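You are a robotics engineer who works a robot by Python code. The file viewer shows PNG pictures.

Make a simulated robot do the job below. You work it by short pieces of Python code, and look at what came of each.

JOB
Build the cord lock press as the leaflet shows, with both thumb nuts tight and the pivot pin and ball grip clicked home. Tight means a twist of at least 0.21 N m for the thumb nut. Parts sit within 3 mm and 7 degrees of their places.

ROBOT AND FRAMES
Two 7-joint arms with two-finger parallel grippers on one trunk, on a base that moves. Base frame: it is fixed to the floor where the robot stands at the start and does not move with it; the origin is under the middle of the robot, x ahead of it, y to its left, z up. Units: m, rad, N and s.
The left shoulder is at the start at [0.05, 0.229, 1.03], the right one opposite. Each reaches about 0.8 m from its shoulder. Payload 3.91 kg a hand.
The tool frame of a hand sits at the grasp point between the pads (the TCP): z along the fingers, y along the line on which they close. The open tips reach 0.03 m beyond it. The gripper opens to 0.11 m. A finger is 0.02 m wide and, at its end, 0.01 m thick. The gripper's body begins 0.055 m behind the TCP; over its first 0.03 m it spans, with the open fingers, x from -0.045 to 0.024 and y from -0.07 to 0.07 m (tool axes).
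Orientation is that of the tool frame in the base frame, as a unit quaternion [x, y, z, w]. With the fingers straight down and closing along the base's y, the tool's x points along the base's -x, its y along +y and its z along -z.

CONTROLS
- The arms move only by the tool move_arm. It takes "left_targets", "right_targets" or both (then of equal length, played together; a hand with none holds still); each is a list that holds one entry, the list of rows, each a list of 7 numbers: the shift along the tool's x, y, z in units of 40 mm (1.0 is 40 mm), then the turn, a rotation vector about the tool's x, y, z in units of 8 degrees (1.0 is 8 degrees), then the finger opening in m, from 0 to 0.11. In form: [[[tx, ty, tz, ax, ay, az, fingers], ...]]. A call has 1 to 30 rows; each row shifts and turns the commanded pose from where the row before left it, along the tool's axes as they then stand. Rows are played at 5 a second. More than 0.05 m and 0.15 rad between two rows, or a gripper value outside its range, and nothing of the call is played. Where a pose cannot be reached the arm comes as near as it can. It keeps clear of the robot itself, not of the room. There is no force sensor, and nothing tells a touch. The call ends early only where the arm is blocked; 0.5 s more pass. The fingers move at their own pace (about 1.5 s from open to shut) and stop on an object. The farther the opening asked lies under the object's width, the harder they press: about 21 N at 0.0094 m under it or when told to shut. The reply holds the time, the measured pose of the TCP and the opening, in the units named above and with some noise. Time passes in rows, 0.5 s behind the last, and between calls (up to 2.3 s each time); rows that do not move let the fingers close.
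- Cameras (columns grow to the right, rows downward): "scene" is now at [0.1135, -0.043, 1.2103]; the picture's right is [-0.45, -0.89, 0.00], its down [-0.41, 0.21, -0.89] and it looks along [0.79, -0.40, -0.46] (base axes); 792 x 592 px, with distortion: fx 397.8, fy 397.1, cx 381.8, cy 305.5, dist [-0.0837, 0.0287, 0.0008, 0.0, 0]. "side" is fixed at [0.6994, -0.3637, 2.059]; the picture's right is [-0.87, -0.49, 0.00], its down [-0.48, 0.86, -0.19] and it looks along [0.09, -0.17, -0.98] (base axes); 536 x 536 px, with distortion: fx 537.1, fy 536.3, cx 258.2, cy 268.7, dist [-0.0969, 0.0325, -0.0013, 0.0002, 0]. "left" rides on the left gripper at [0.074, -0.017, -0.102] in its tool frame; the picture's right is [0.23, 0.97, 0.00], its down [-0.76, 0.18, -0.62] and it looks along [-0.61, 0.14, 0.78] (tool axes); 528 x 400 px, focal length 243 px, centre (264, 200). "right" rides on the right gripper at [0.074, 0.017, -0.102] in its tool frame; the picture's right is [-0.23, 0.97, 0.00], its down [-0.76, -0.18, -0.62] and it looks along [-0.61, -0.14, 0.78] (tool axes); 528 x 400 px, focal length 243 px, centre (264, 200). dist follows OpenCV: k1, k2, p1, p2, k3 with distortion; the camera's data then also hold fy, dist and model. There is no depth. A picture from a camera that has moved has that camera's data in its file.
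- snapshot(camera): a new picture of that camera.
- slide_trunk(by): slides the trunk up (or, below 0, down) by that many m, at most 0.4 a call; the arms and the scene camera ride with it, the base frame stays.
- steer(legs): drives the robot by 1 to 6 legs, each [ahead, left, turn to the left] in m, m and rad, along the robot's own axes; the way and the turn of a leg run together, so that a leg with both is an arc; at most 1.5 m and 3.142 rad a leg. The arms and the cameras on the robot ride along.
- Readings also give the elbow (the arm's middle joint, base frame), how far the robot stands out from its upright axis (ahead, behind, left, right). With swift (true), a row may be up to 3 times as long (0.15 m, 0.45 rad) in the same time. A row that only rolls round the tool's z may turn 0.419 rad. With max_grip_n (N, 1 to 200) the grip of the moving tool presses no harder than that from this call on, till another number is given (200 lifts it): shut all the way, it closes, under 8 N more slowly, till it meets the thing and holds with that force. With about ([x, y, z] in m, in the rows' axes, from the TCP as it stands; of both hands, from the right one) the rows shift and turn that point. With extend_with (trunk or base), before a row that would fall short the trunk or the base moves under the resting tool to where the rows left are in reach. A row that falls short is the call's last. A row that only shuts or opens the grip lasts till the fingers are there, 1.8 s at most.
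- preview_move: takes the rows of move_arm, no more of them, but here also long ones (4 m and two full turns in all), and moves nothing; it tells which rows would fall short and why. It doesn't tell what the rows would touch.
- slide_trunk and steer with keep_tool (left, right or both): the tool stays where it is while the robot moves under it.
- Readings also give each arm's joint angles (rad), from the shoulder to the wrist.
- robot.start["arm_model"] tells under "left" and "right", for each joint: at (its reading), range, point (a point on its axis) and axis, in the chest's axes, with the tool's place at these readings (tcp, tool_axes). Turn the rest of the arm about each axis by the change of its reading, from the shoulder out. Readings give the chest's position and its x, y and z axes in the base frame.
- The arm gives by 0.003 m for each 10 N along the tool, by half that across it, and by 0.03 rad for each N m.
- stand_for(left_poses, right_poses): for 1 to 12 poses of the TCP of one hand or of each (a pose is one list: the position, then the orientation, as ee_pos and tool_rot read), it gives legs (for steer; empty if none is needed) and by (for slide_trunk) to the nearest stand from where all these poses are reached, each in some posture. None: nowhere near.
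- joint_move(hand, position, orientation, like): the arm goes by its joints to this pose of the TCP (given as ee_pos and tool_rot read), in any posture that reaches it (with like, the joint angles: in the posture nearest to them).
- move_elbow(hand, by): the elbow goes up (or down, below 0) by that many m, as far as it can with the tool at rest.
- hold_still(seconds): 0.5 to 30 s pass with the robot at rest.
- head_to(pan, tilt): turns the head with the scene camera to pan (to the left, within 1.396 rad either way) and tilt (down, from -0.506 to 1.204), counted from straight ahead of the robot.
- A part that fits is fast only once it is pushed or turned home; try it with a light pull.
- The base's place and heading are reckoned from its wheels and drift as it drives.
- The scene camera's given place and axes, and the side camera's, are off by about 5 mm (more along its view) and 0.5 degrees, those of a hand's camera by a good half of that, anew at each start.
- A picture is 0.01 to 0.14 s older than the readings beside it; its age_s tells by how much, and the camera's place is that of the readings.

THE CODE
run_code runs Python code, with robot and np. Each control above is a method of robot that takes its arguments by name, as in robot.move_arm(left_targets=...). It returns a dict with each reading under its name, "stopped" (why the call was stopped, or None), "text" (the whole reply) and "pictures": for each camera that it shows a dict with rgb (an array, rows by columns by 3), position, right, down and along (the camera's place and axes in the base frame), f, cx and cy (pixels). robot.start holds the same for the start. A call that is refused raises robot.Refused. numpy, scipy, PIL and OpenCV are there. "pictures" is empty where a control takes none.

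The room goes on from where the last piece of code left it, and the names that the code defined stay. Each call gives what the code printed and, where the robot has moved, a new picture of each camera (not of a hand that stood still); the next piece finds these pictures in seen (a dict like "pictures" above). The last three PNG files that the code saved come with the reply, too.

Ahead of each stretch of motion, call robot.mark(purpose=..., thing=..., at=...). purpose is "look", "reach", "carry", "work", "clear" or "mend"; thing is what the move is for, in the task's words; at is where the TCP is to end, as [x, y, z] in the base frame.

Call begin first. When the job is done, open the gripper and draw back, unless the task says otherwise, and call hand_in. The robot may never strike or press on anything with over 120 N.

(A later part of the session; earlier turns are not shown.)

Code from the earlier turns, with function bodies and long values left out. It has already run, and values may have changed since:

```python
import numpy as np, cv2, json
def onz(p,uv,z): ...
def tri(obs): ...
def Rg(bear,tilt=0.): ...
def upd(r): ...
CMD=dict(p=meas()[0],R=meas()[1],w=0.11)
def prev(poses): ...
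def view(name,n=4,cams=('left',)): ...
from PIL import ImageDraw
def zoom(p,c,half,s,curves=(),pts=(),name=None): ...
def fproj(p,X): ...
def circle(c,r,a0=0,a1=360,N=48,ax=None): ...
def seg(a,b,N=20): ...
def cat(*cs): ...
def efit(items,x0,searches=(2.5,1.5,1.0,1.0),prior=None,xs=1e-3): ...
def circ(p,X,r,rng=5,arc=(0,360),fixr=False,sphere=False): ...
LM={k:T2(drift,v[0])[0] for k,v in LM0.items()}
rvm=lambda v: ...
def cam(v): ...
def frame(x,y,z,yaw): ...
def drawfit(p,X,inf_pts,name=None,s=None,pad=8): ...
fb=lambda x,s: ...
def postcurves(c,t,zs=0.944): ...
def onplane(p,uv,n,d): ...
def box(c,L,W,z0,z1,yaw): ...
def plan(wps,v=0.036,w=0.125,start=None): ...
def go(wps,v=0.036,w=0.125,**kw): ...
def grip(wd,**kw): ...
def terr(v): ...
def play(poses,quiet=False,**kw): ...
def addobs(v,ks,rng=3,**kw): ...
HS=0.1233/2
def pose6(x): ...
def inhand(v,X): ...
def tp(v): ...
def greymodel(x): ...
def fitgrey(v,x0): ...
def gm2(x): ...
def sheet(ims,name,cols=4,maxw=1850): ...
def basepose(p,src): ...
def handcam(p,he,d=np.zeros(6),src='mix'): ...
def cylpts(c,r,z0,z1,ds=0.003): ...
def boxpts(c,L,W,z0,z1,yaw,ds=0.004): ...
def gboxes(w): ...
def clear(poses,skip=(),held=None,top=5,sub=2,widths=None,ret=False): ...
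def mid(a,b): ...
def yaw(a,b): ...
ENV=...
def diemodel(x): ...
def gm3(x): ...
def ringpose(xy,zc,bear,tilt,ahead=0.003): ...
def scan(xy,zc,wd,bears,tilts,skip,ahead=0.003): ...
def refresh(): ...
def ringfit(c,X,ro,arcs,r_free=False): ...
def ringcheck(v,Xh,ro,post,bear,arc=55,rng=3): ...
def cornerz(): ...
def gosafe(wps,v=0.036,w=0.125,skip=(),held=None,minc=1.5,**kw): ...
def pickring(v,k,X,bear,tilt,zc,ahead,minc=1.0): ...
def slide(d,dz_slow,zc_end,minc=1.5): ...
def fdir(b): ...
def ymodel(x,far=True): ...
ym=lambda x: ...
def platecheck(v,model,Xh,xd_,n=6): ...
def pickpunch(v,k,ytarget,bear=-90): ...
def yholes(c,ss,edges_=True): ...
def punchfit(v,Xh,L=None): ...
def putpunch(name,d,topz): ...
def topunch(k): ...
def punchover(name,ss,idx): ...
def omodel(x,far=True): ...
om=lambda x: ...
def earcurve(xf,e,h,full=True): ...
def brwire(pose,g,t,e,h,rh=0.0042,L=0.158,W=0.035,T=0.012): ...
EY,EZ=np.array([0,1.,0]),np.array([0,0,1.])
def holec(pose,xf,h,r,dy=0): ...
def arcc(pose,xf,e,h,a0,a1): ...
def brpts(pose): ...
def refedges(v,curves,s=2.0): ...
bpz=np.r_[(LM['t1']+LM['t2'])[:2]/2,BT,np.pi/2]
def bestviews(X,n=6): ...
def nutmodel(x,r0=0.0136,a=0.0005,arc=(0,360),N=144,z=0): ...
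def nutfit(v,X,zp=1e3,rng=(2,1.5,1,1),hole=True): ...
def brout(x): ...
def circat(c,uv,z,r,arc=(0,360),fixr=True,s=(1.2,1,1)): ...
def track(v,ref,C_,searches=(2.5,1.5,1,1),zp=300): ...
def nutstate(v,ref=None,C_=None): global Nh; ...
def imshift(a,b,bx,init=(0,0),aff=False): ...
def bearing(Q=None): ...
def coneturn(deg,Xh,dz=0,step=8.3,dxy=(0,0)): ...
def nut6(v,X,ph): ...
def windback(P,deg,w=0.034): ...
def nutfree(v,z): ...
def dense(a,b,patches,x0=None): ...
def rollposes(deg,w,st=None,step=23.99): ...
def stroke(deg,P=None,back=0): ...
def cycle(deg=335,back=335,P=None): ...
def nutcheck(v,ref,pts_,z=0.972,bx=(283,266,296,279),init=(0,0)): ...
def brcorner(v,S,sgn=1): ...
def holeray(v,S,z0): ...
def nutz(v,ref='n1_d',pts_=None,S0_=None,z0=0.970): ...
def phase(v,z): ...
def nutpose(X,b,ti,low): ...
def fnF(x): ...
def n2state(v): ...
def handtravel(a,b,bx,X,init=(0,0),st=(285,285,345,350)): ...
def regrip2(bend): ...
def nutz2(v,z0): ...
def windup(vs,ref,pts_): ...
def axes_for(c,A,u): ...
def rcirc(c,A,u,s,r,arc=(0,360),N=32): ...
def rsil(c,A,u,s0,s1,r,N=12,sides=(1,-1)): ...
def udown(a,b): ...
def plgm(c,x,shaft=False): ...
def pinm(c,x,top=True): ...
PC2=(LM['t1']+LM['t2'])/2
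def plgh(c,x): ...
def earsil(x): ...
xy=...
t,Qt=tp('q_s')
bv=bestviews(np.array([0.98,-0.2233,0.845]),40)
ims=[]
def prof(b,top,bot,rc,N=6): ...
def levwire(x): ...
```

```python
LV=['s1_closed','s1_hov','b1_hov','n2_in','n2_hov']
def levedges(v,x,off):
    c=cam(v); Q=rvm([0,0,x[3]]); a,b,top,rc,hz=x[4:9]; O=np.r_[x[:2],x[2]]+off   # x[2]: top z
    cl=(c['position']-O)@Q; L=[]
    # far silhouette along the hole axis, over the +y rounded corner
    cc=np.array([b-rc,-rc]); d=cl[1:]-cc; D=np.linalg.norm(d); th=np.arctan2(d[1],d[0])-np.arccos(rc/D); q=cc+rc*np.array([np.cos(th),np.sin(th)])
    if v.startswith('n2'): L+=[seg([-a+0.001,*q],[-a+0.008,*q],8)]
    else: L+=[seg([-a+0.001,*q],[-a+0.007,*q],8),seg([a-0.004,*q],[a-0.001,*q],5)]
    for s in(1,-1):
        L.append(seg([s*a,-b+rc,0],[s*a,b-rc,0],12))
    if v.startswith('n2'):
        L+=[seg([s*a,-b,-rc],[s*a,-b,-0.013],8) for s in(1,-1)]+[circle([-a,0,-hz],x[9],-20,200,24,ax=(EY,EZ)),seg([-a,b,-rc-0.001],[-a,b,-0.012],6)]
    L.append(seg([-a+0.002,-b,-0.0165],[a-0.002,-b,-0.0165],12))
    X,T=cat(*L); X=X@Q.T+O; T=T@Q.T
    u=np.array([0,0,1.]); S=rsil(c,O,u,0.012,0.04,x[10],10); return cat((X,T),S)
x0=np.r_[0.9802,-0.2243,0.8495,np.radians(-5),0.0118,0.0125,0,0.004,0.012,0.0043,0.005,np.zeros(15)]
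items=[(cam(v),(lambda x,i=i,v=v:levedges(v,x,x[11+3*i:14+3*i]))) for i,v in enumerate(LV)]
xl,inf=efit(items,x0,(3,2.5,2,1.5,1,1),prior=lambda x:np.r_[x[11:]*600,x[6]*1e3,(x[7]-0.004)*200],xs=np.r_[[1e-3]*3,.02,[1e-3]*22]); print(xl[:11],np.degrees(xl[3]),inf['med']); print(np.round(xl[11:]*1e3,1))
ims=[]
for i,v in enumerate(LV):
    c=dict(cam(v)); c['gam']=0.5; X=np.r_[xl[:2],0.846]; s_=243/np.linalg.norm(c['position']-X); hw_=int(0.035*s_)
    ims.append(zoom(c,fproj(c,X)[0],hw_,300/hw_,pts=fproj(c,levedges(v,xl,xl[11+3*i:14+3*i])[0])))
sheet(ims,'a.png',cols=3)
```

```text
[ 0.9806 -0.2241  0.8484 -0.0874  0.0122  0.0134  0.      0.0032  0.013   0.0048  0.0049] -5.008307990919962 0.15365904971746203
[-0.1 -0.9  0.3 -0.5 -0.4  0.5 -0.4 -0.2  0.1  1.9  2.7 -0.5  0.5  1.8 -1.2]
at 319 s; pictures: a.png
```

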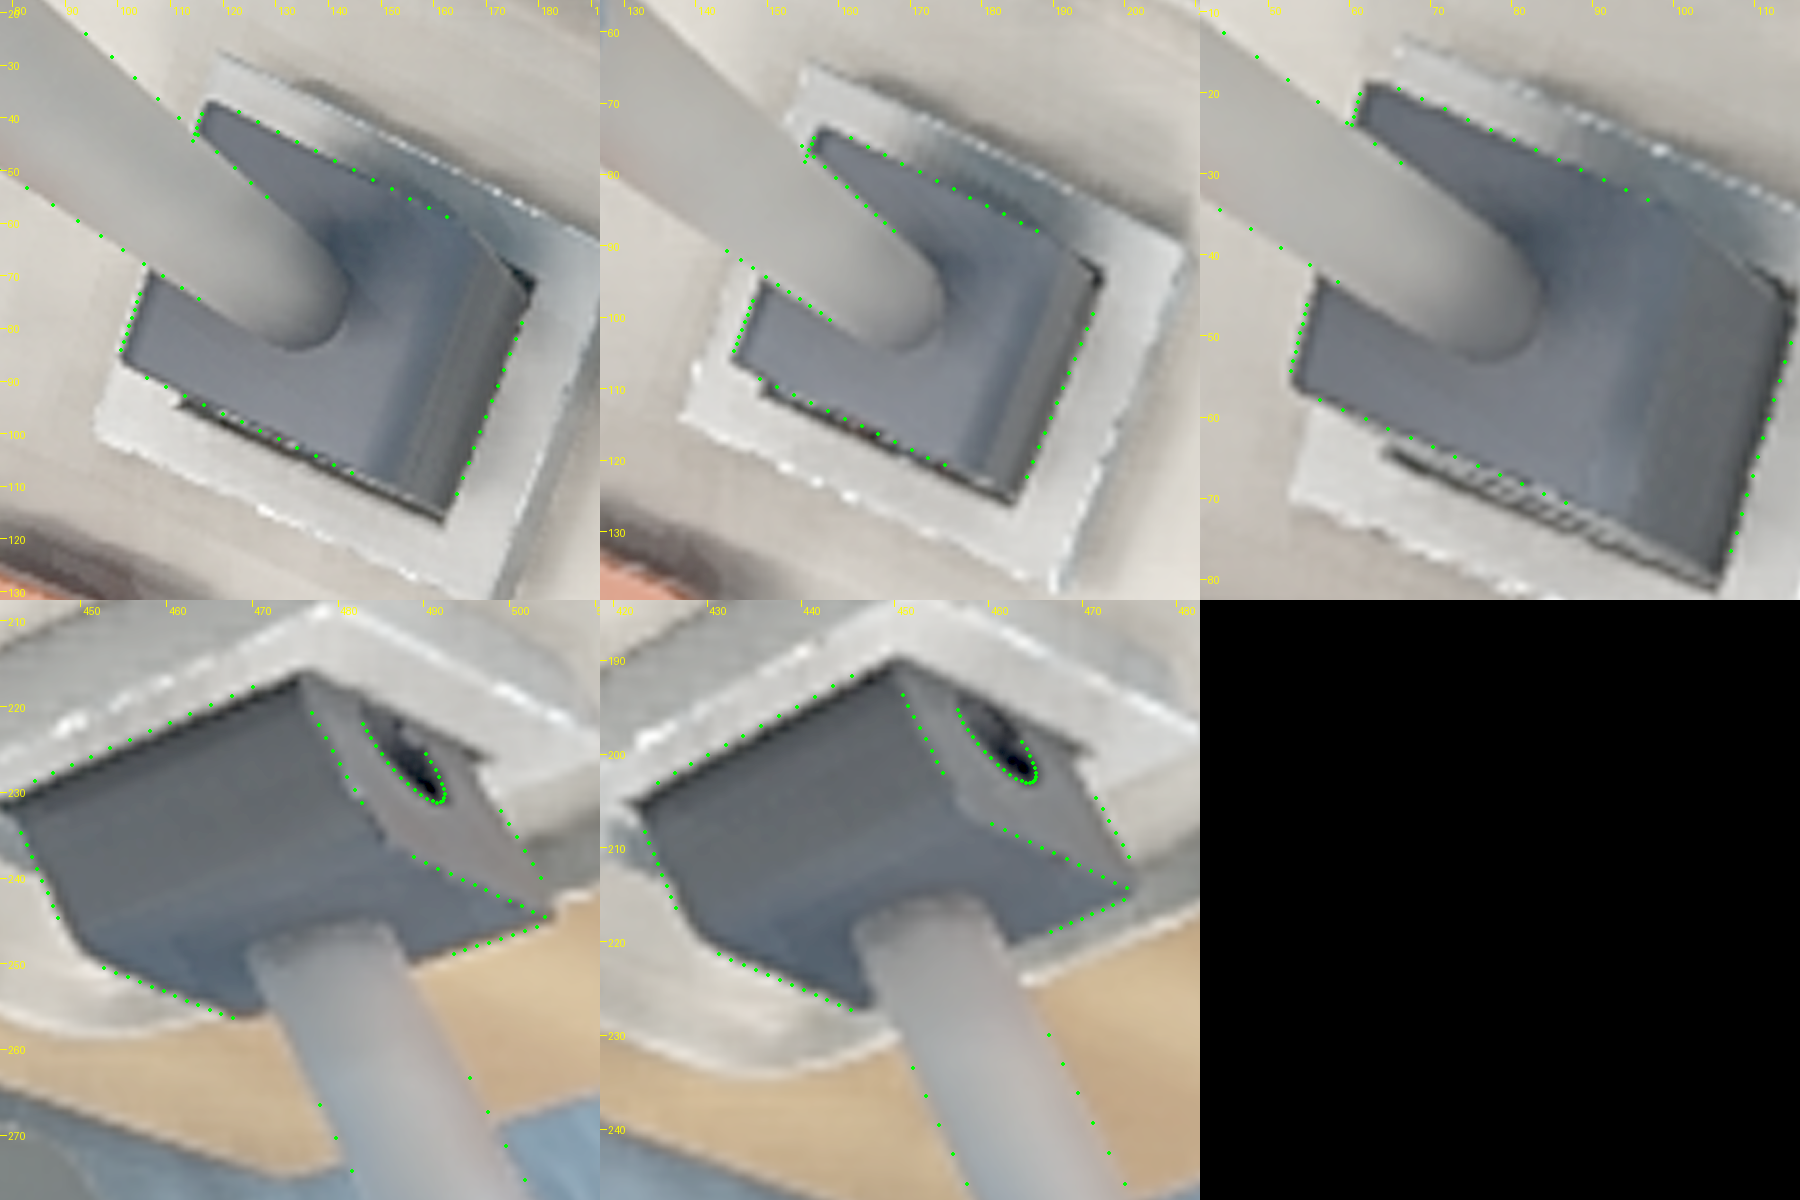

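```python
LVc=np.array([0.9805,-0.2238]); Q=Rg(-5,28); Pg=np.r_[LVc,0.905]-Q[:,2]*0.015
ENV['lever']=np.vstack([cylpts(np.r_[LVc,0.9235],0.005,0.848,0.9235),boxpts(LVc,0.04,0.04,0.822,0.849,np.radians(-5))])
p0=CMD['p'].copy()
robot.mark(purpose='clear',thing='plunger',at=(p0+[0,0,0.045]).tolist())
wps=[(p0+[0,0,0.042],None,0.034,0.022),(p0+[0.02,0.06,0.06],Rg(-78,4)),(Pg+[-0.06,-0.09,0.085],Rg(-20,24)),(Pg-Q[:,2]*0.045,Q)]
ps=plan(wps); t_=prev(ps)['text']; print(t_); clear(ps); ps2=plan(wps+[(Pg,Q)]); print(prev(ps2)['text']); clear(ps2)
if 'every' in t_:
    n1=4; cl=clear(ps,ret=True)
    if cl[0][2]>1.5:
        robot.mark(purpose='reach',thing='lever',at=Pg.tolist())
        play(ps); upd(robot.hold_still(seconds=0.5))
        view('l_hov',6,cams=('left','scene'))
        c=dict(cam('l_hov')); c['gam']=0.7; t,Qt=tp('l_hov'); print('tp',t,t-CMD['p'])
        xw=np.r_[xl[:2],xl[2]-0.013,xl[3:6],0.013,0.004]
        cs=dict(cam('l_hov_scene')); cs['gam']=0.6
        sheet([zoom(c,(264,130),(90,90),5,[fproj(c,w_) for w_ in levwire(xw)],pts=fproj(c,np.r_[LVc,0.9234])),zoom(cs,(328,266),20,22)],'a.png')
```

```text
every row is in reach
clear: [('bracket', 'tip-', np.float64(3.4), '1/34'), ('plg', 'tip-', np.float64(5.2), '1/34'), ('lever', 'tip-', np.float64(17.4), '33/34'), ('orange', 'tip-', np.float64(34.3), '1/34'), ('nut1', 'tip-', np.float64(39.3), '1/34')]
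every row is in reach
clear: [('bracket', 'tip-', np.float64(3.4), '1/38'), ('plg', 'tip-', np.float64(5.2), '1/38'), ('lever', 'tip+', np.float64(11.5), '36/38'), ('wall', 'cam', np.float64(28.8), '38/38'), ('orange', 'tip-', np.float64(34.1), '1/38')]
t 323.2 tcp [ 0.9545 -0.22    0.9566] err mm [ 2.1  1.3 -1.4] rot mrad [ 1.2 -4.7 -1. ] w 0.0337 q [1.292, 1.981, -1.717, 1.086, -1.325, 0.784, 0.099] elb [0.5772, -0.1871, 1.2082] chest [0.1343, -0.4641, 1.1806]  
tp [ 0.9534 -0.2221  0.9571] [ 0.0009 -0.0007 -0.0009]
at 324 s; pictures: scene, left, side, a.png
```

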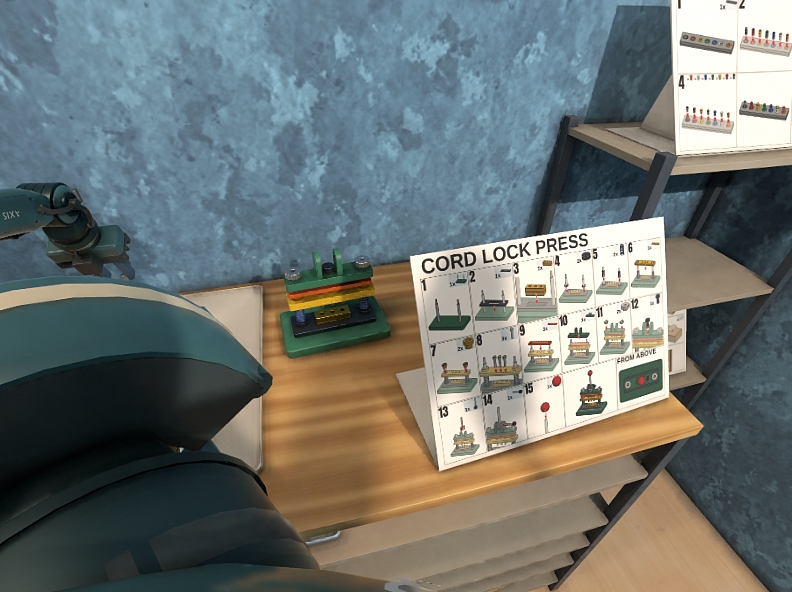

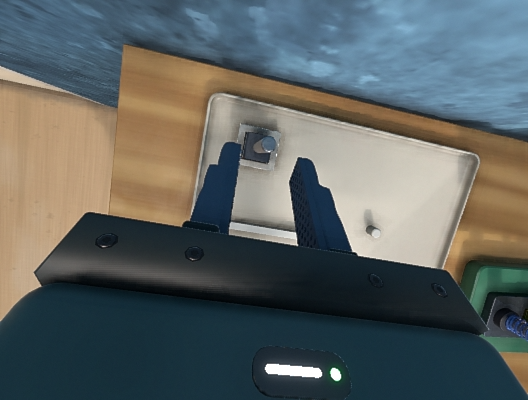

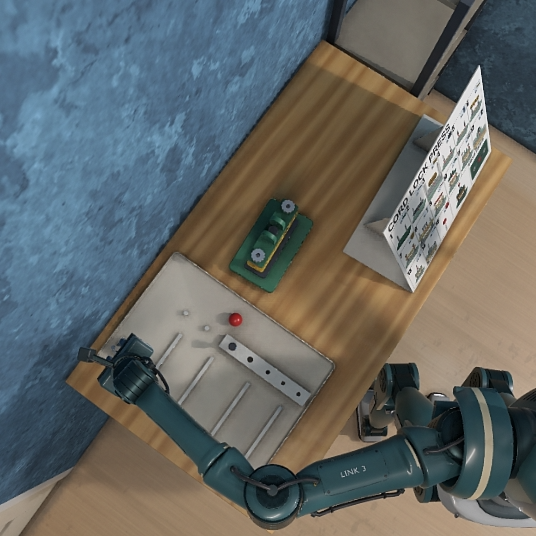

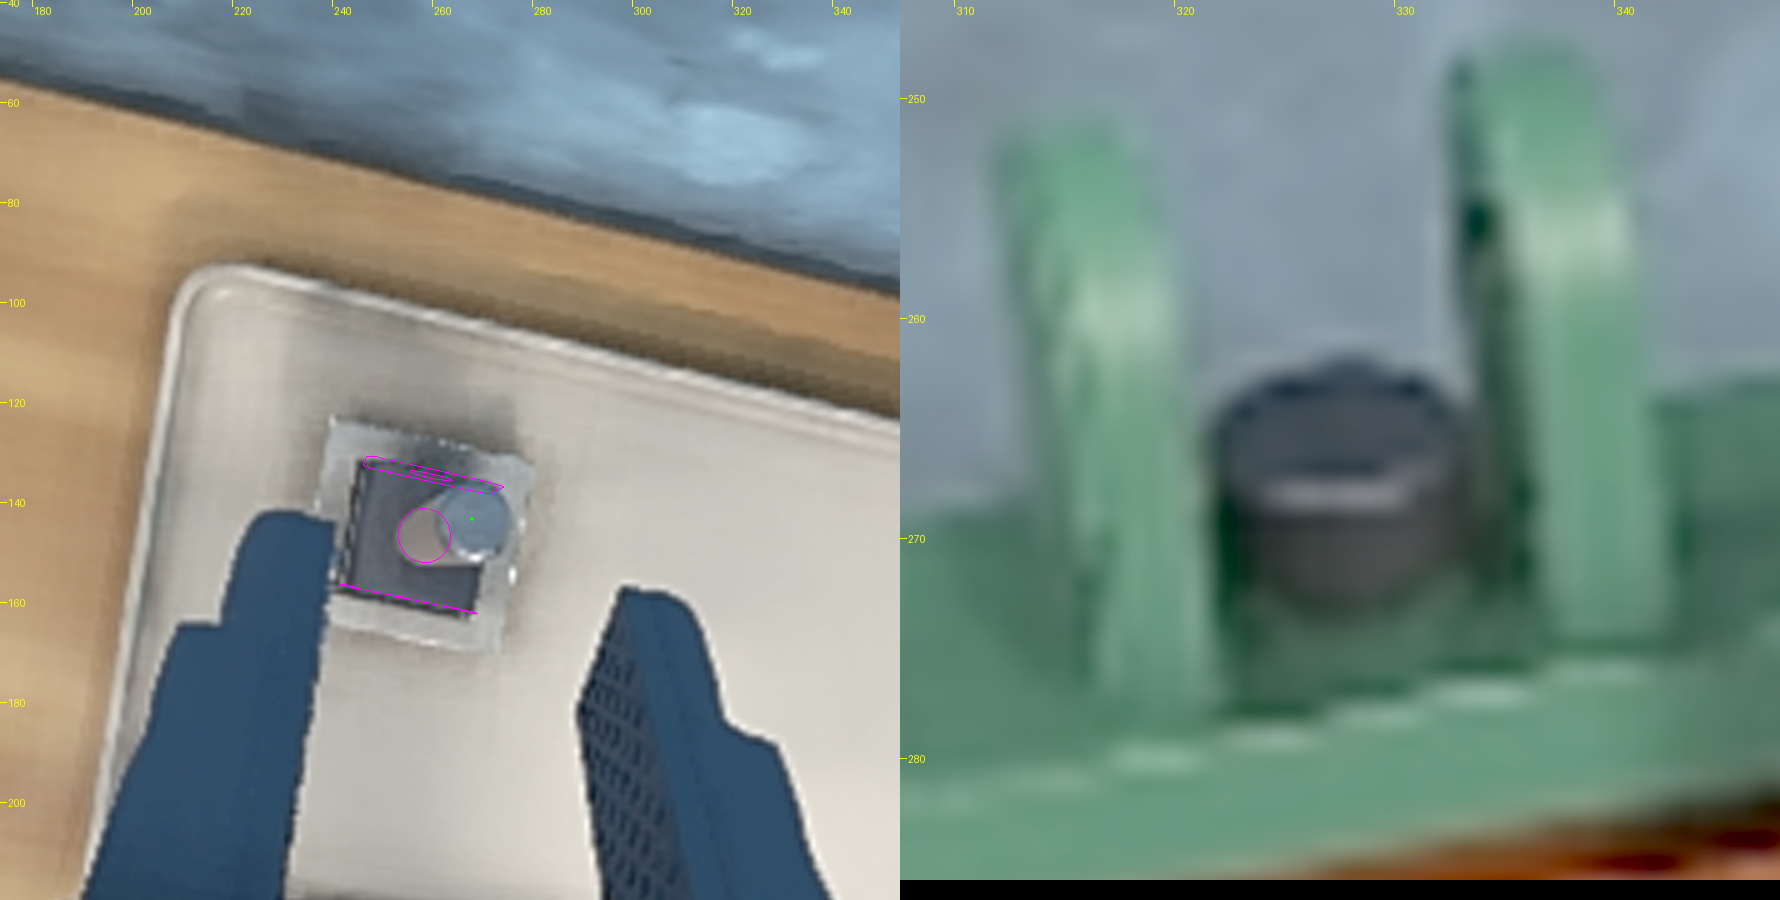

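```python
c=cam('l_hov'); t,Qt=tp('l_hov')
h=circ(c,np.r_[LVc,0.9228],0.0049,rng=3,fixr=True); print('rod top',h['X'],h['med'])
def blocktop(x): return frame(x[0],x[1],0.8484,x[2])(cat(seg([-0.0122,-0.009,0],[-0.0122,0.009,0],14),seg([0.0122,0.0,0],[0.0122,0.009,0],8),seg([-0.010,-0.0131,-0.003],[-0.006,-0.0131,-0.003],4),seg([-0.010,0.0131,-0.004],[0.010,0.0131,-0.004],10)))
xb_,ib=efit([(c,blocktop)],[*xl[:2],xl[3]],(1.5,1,1),prior=lambda x:(x[2]-xl[3])*30,xs=np.array([1e-3,1e-3,.02])); print('block',xb_,np.degrees(xb_[2]),ib['med'])
P=np.r_[h['X'][:2],0.905]-Q[:,2]*0.015-(t-CMD['p'])
gosafe([(P-Q[:,2]*0.015,None,None,0.02),(P,None,None,0.01)],minc=1.0)
view('l_pre',6)
grip(0.0); del ENV['lever']
upd(robot.hold_still(seconds=0.5)); view('l_in',6)
ims=[]
for v in('l_pre','l_in'):
    c=dict(cam(v)); c['gam']=0.6; t,Qt=tp(v); print('tp',t,t-CMD['p'])
    h=circ(c,np.r_[LVc,0.9228],0.0049,rng=4,fixr=True); print('rod top',h['X'],h['med'],inhand(v,h['X']))
    ims.append(zoom(c,(264,160),50,9,[h['curve']]+[fproj(c,w_) for w_ in levwire(xw)]))
sheet(ims,'a.png')
```

```text
rod top [ 0.9801 -0.2248  0.9228] 0.48554532690889746
block [ 0.9808 -0.2239 -0.0894] -5.121477896914981 0.22603447495902784
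clear [('lever', 'tip-', 11.7, '8/10'), ('wall', 'cam', 30.2, '10/10'), ('rim', 'tip-', 62.5, '10/10'), ('floor', 'tip+', 66.0, '10/10')]
t 325.1 tcp [ 0.9752 -0.2249  0.9183] err mm [ 3.  -1.4 -0.9] rot mrad [ 3.7 -2.9 -2.5] w 0.0337 q [1.37, 1.85, -1.906, 0.909, -1.182, 0.709, -0.007] elb [0.601, -0.2139, 1.187] chest [0.1344, -0.4641, 1.1806]  
t 325.9 tcp [ 0.973 -0.225  0.918] err mm [ 0.8 -1.5 -1.2] rot mrad [ 3.7 -2.9 -2.5] w 0.0098 q [1.368, 1.855, -1.904, 0.916, -1.185, 0.707, -0.003] elb [0.6035, -0.2126, 1.1879] chest [0.1344, -0.4641, 1.1805]  
tp [ 0.974  -0.2243  0.9182] [ 0.0018 -0.0009 -0.0009]
rod top [ 0.9804 -0.2242  0.9228] 0.26112080828697604 [ 0.0078 -0.0007 -0.001 ]
tp [ 0.9725 -0.2245  0.9181] [ 0.0003 -0.0011 -0.001 ]
rod top [ 0.9794 -0.2258  0.9228] 0.2539921998978169 [ 0.0083  0.0007 -0.0008]
at 326 s; pictures: scene, left, side, a.png
```

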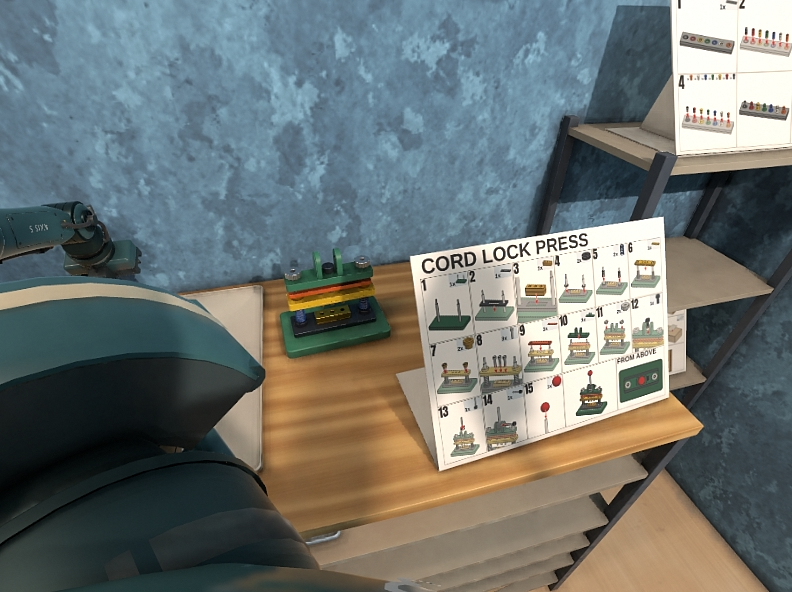

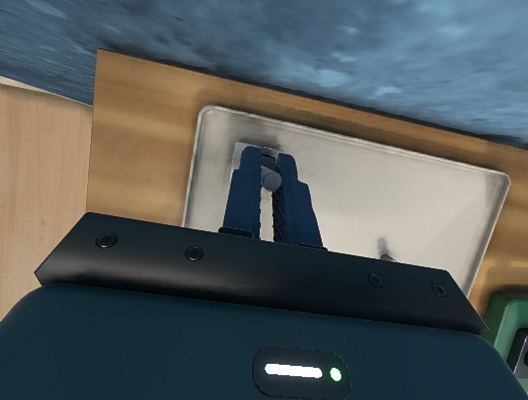

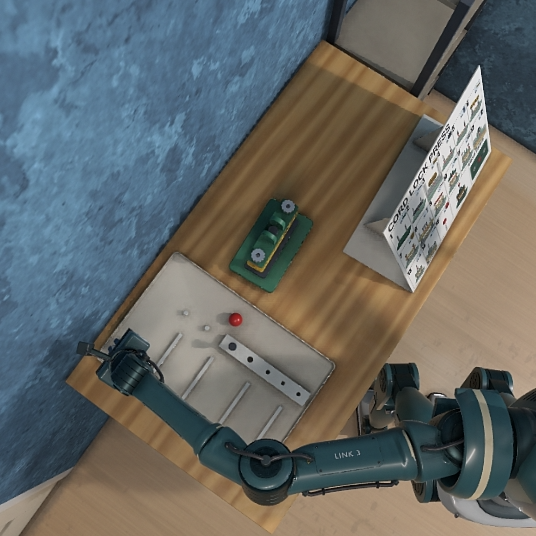

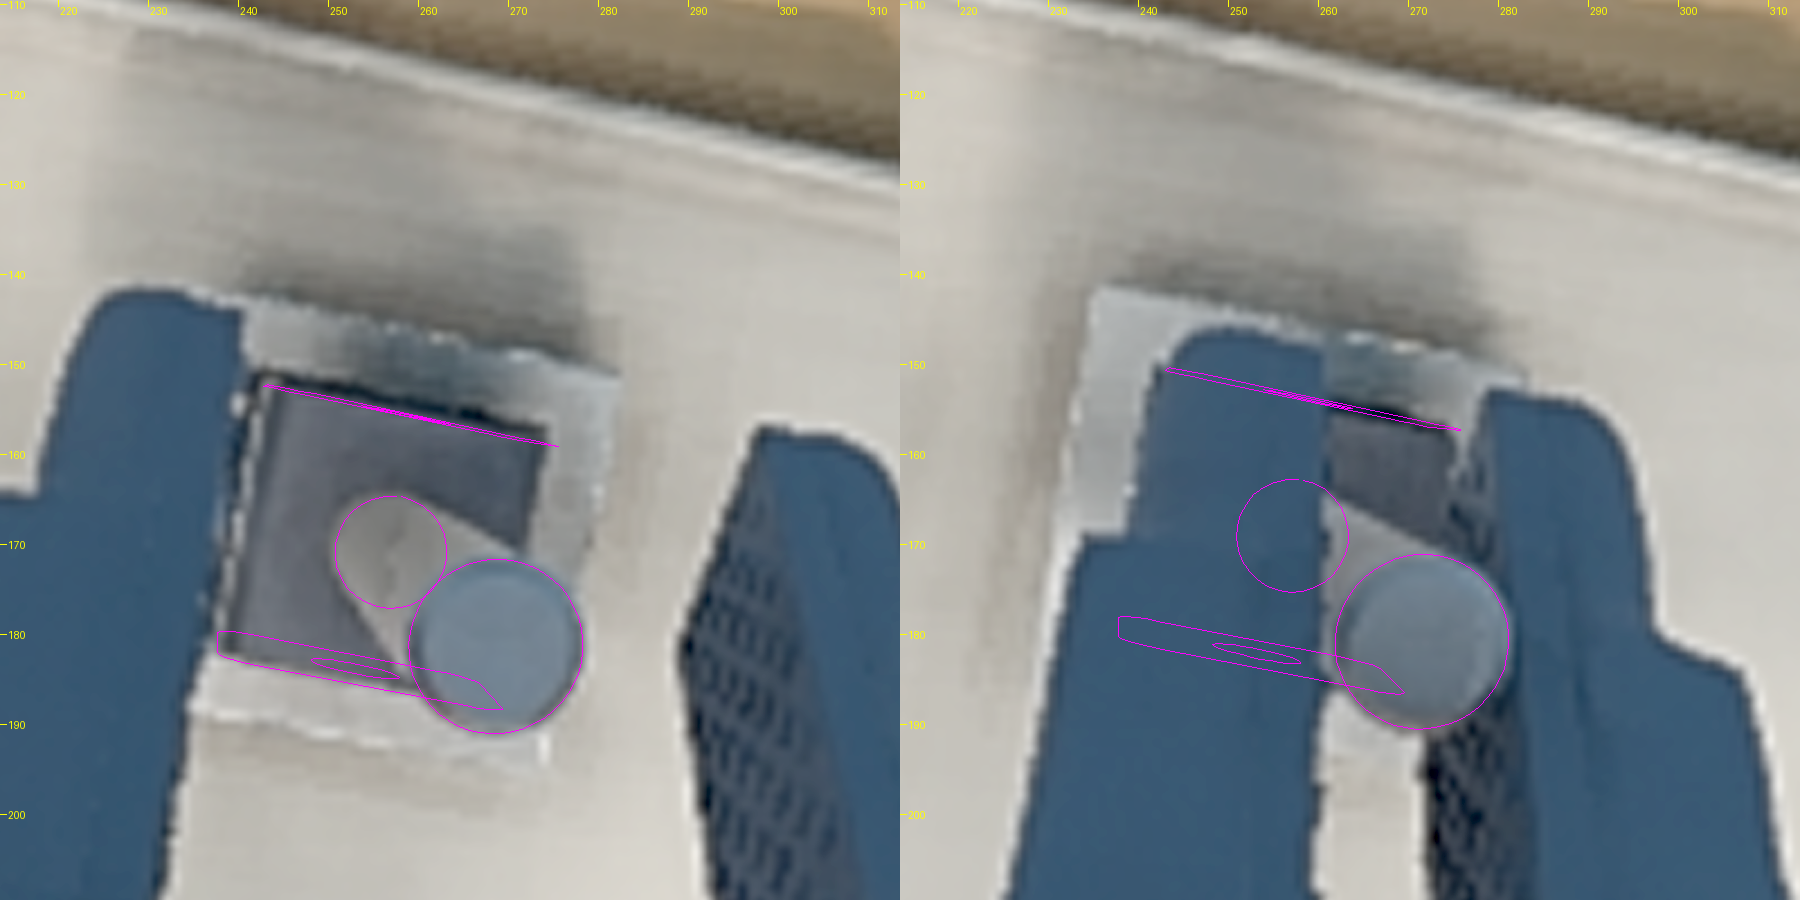

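```python
Lh=inhand('l_pre',np.r_[0.9807,-0.2240,0.8354]); print(Lh); Lh[1]=0.0004
yrel=np.degrees(xl[3])-bearing(tp('l_pre')[1]); print('hole axis minus bearing',yrel)
Q=Rg(-90-yrel*0.5,28); p0=CMD['p'].copy()
Hx=np.array([0.8151,-0.6052,0.9835])
Pf=Hx-Q@Lh+[-0.001,0.0009,0.0013]; Ph=Pf+[0,0,0.035]; print(Pf)
robot.mark(purpose='carry',thing='lever',at=Pf.tolist())
wps=[(p0+[0,0,0.02],None,None,0.012),(p0+[-0.02,-0.02,0.08],Rg(-15,28)),(Ph+[0.045,0.11,0.012],Rg(-68,28)),(Ph+[0.004,0.01,0.012],Rg(-88,28)),(Ph,Q,None,0.012)]
ps=plan(wps); t_=prev(ps)['text']; print(t_); clear(ps,widths=0.0098)
E=np.vstack([ENV[k] for k in('bracket','nut1','nut2','pin','ball')]); print('block clearance',min(np.linalg.norm(E-(p+Q_@(Lh))+[0,0,0.0132],axis=1).min() for p,Q_,_ in ps[:-1]), [np.round((p+Q_@Lh),3).tolist() for p,Q_,_ in ps[-6:]])
if 'every' in t_:
    play(ps); upd(robot.hold_still(seconds=0.5))
    view('l_up',6,cams=('left','scene'))
    c=dict(cam('l_up')); c['gam']=0.7; t,Qt=tp('l_up'); print('tp',t,t-CMD['p'])
    xw=np.r_[t+Qt@Lh,np.radians(bearing(Qt)+yrel),xl[4:6],0.013,0.004]
    cs=dict(cam('l_up_scene')); cs['gam']=0.6
    sheet([zoom(c,(264,130),(80,90),5,[fproj(c,w_) for w_ in levwire(xw)]+[(fproj(c,w_),(0,255,255)) for w_ in brwire(bpz,0.0135,0.009,0.0155,0.029,L=0.155,W=0.0386,T=0.0135)]),zoom(cs,(326,250),(22,25),18)],'a.png')
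```

```text
[-0.0331 -0.0006  0.0762]
hole axis minus bearing 0.26719485535992327
[ 0.8145 -0.5978  1.0676]
every row is in reach
clear: [('wall', 'cam', np.float64(29.8), '4/36'), ('floor', 'tip+', np.float64(66.9), '1/36'), ('rim', 'tip-', np.float64(69.1), '1/36'), ('bracket', 'tip-', np.float64(73.5), '36/36'), ('rails', 'tip+', np.float64(96.3), '1/36')]
block clearance 0.016831742154699042 [[0.858, -0.504, 1.032], [0.841, -0.541, 1.032], [0.826, -0.577, 1.032], [0.818, -0.596, 1.032], [0.815, -0.603, 1.024], [0.814, -0.604, 1.02]]
t 330.5 tcp [ 0.817  -0.5995  1.1021] err mm [ 2.5 -1.7 -0.5] rot mrad [3.2 5.8 2.3] w 0.0097 q [1.236, 1.6, -0.96, 1.489, -1.323, 1.436, -0.552] elb [0.6442, -0.2798, 1.189] chest [0.1335, -0.4639, 1.1792]  
tp [ 0.8158 -0.5991  1.1008] [ 0.0013 -0.0013 -0.0019]
at 331 s; pictures: scene, left, side, a.png
```

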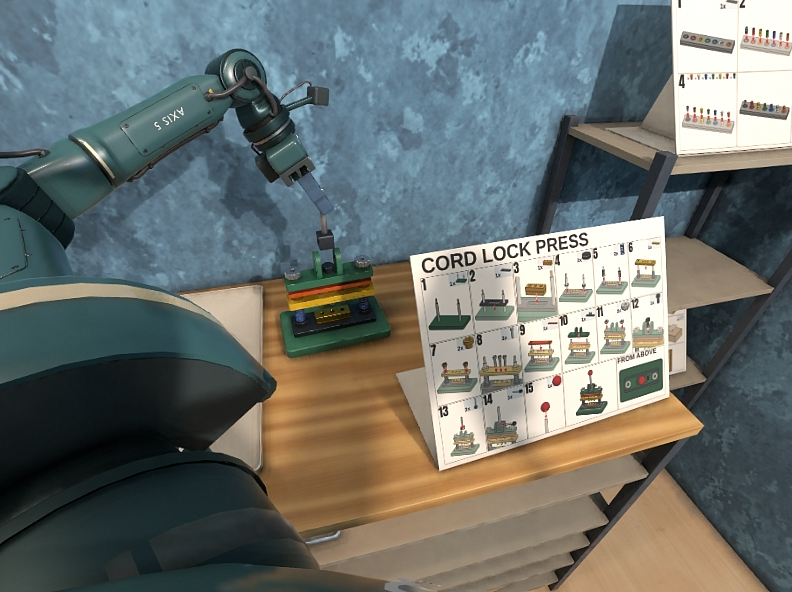

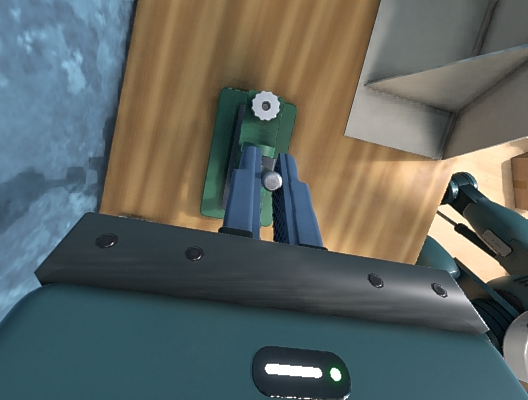

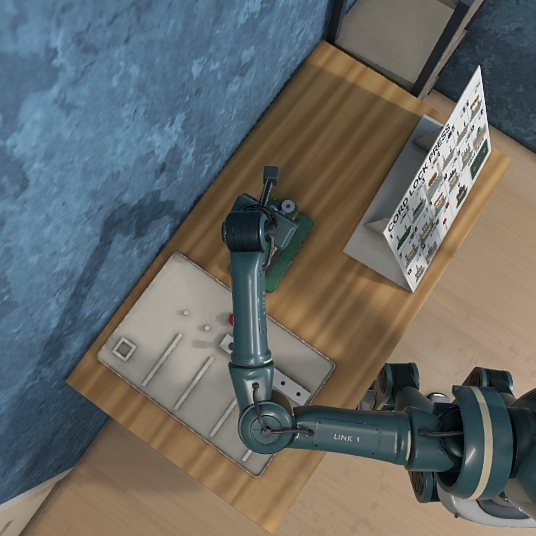

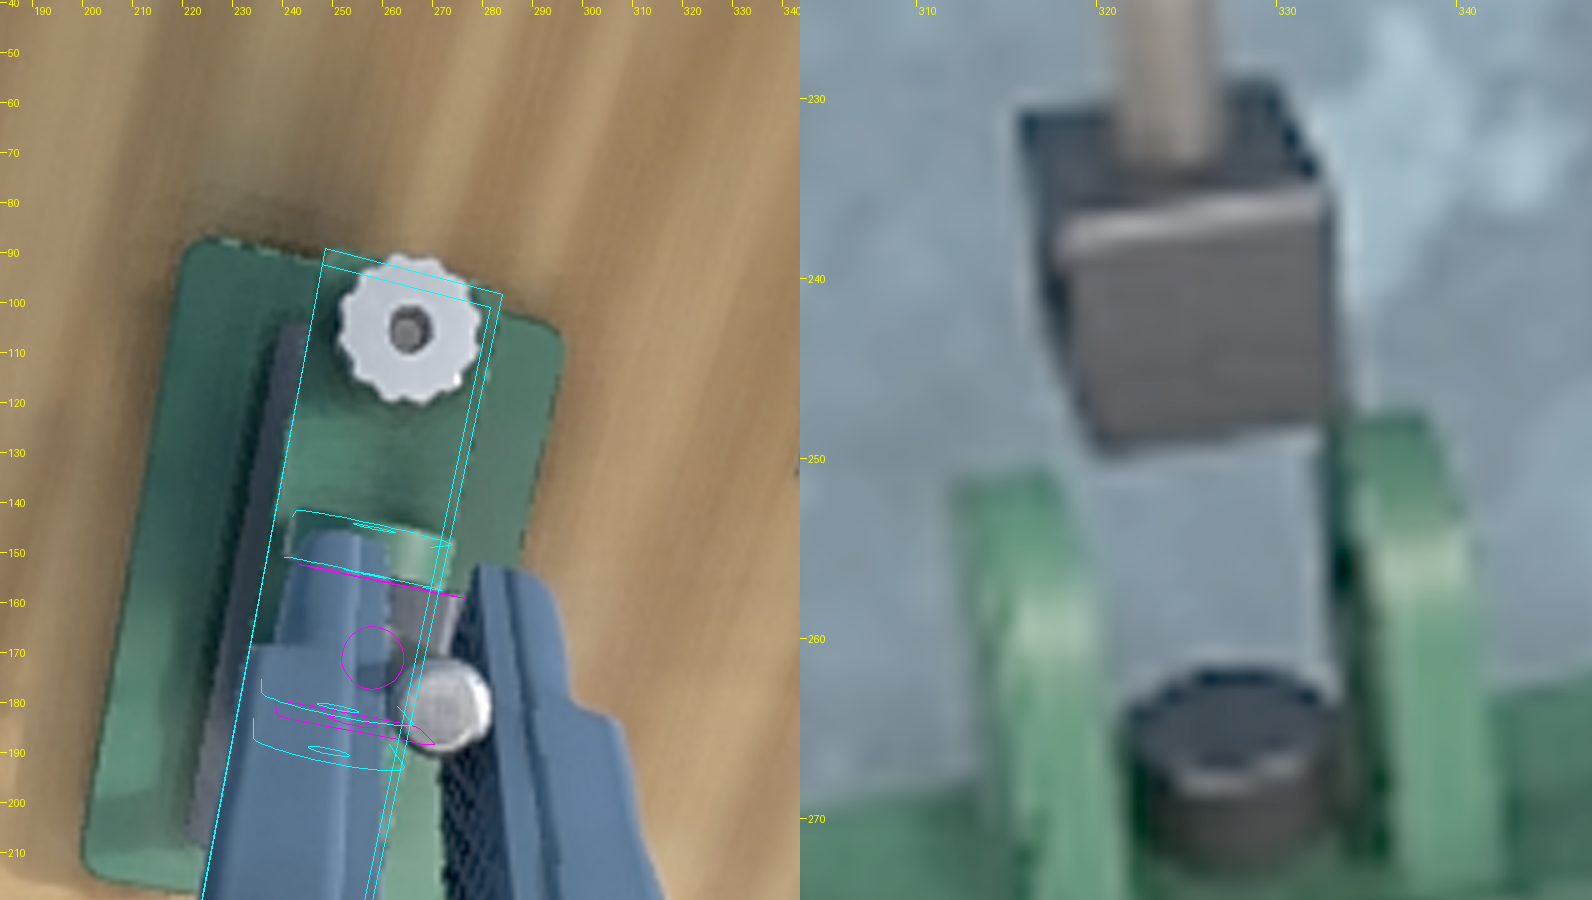

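```python
def levcheck(v,show_=True):
    c=cam(v); t,Qt=tp(v); a2,i2=nutfit(v,np.r_[LM['t2'][:2],0.9704],zp=3e4); Lw=t+Qt@Lh
    fnb=lambda x: frame(x[0],x[1],Lw[2]+0.013,0)(cat(seg([-0.011,-0.0122,0],[-0.004,-0.0122,0],8),seg([-0.0129,-0.010,-0.003],[-0.0129,-0.004,-0.003],7)))
    xb_,ib=efit([(c,fnb)],Lw[:2],(1.5,1,1))
    Hc=np.array([a2[0]+0.0002,a2[1]+HS]); print(v,'err',np.round((t-CMD['p'])*1e3,1),'nut2',a2[:2],'lever by grip',Lw,'by edges',xb_,'corr grip',np.round((Hc-Lw[:2])*1e3,1),'corr edges',np.round((Hc-xb_)*1e3,1))
    cs=cam(v+'_scene')
    fs=lambda x: cat(seg([0.8152-0.013,x[0]+0.0122,x[1]-0.008],[0.8152-0.013,x[0]+0.0122,x[1]+0.008],10),seg([0.8152-0.013,x[0]-0.0122,x[1]-0.008],[0.8152-0.013,x[0]-0.0122,x[1]+0.008],10),seg([0.8152-0.0115,x[0]-0.009,x[1]-0.0124],[0.8152-0.0115,x[0]+0.009,x[1]-0.0124],10),seg([0.8152+0.0115,x[0]+0.006,x[1]+0.0124],[0.8152+0.0115,x[0]+0.011,x[1]+0.0124],4),seg([0.8152+0.0115,x[0]-0.011,x[1]+0.0124],[0.8152+0.0115,x[0]-0.007,x[1]+0.0124],4))
    xs_,is_=efit([(cs,fs)],[Lw[1],Lw[2]],(2,1,1))
    fe=lambda x: cat(*[seg([0.8152-0.0155,x[0]+s_,0.962],[0.8152-0.0155,x[0]+s_,0.982],10) for s_ in(0.0135,-0.0135,-0.0225)],*[seg([0.8152+0.0155*0.4,x[0]+s_-0.003,x[1]+0.0155*0.917],[0.8152+0.0155*0.4,x[0]+s_+0.003,x[1]+0.0155*0.917],5) for s_ in(0.018,-0.018)])
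    xe,ie=efit([(cs,fe)],[-0.6052,0.9835],(2,1,1)); print('   scene block y,z',xs_,'ears y,z',xe,'corr',np.round((xe-xs_)*1e3,1))
    c2=dict(c); c2['gam']=0.6; cs2=dict(cs); cs2['gam']=0.6
    return [zoom(c2,(264,150),(30,45),10,pts=ib['pts'][0]),zoom(cs2,(326,250),(22,25),18,pts=np.vstack([is_['pts'][0],ie['pts'][0]]))]
sheet(levcheck('l_up'),'a.png')
cs=cam('l_up_scene'); xq,iq=efit([(cs,lambda x:cat(rcirc(cs,np.r_[0.8152,x[0],x[1]],np.array([0,0,1.]),-0.0003,0.0108,(110,250)),rcirc(cs,np.r_[0.8152,x[0],x[1]],np.array([0,0,1.]),-0.0099,0.0108,(-60,60))))],[-0.6052,0.968],(2,1,1)); print('plunger y, top',xq)
```

```text
l_up err [ 1.3 -1.3 -1.9] nut2 [ 0.8149 -0.6678] lever by grip [ 0.815  -0.6053  1.0179] by edges [ 0.8156 -0.6064] corr grip [ 0.  -0.8] corr edges [-0.6  0.2]
   scene block y,z [-0.6048  1.0202] ears y,z [-0.6047  0.9842] corr [  0.1 -36. ]
plunger y, top [-0.6044  0.9697]
at 331 s; pictures: a.png
```

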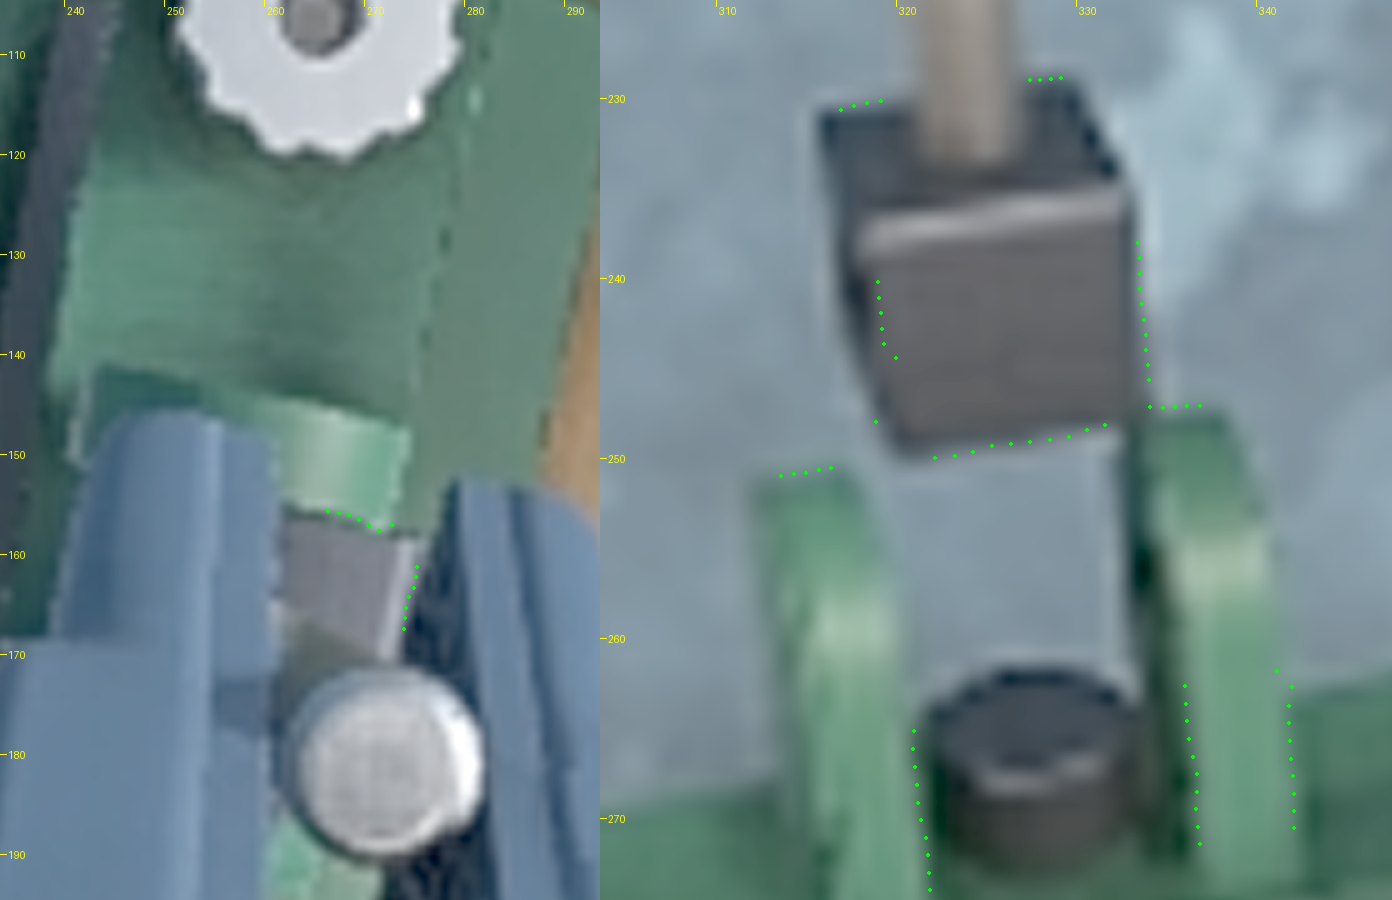

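```python
xy=CMD['p'][:2]+[-0.0003,0.0003]; z0=CMD['p'][2]
go([(np.r_[xy,z0-0.003],None,None,0.005),(np.r_[xy,z0-0.013],None,None,0.005)])
view('l_e',6,cams=('left','scene')); ims=levcheck('l_e')
d=handtravel('l_up','l_e',(255,135,312,185),np.array([0.815,-0.565,1.17]),(1,8),st=(285,295,385,350))
if d[1]<-0.011*1e3:
    go([(np.r_[xy,z0-0.032],None,None,0.007)]); upd(robot.hold_still(seconds=0.5))
    view('l_lo',6,cams=('left','scene')); ims+=levcheck('l_lo')
sheet(ims,'a.png',cols=2)
```

```text
t 332.2 tcp [ 0.8161 -0.5994  1.0877] err mm [ 1.9 -1.9 -1.9] rot mrad [5.9 5.8 2.3] w 0.0097 q [1.21, 1.616, -0.986, 1.501, -1.307, 1.388, -0.565] elb [0.6402, -0.275, 1.1907] chest [0.1335, -0.4639, 1.1792]  
l_e err [ 1.5 -1.  -1.6] nut2 [ 0.8148 -0.6674] lever by grip [ 0.8149 -0.6046  1.0051] by edges [ 0.8155 -0.6046] corr grip [ 0.1 -1.2] corr edges [-0.5 -1.2]
   scene block y,z [-0.6044  1.008 ] ears y,z [-0.6046  0.9842] corr [ -0.2 -23.8]
l_up l_e shift [1.0304 8.8539] 2.2 static [-0.0022 -0.0009] dy,dz mm (dx=0) [  0.1275 -12.6926]
t 333.5 tcp [ 0.8167 -0.5988  1.0683] err mm [ 2.5 -1.3 -2.3] rot mrad [4.6 4.5 2.7] w 0.0097 q [1.175, 1.63, -1.021, 1.515, -1.29, 1.318, -0.581] elb [0.6394, -0.2693, 1.192] chest [0.1335, -0.4639, 1.1792]  
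l_lo err [ 1.8 -0.9 -2.2] nut2 [ 0.8149 -0.6677] lever by grip [ 0.8153 -0.6045  0.9855] by edges [ 0.8159 -0.6048] corr grip [-0.2 -1.5] corr edges [-0.8 -1.3]
   scene block y,z [-0.6045  0.9886] ears y,z [-0.6047  0.984 ] corr [-0.2 -4.6]
at 334 s; pictures: scene, left, side, a.png
```

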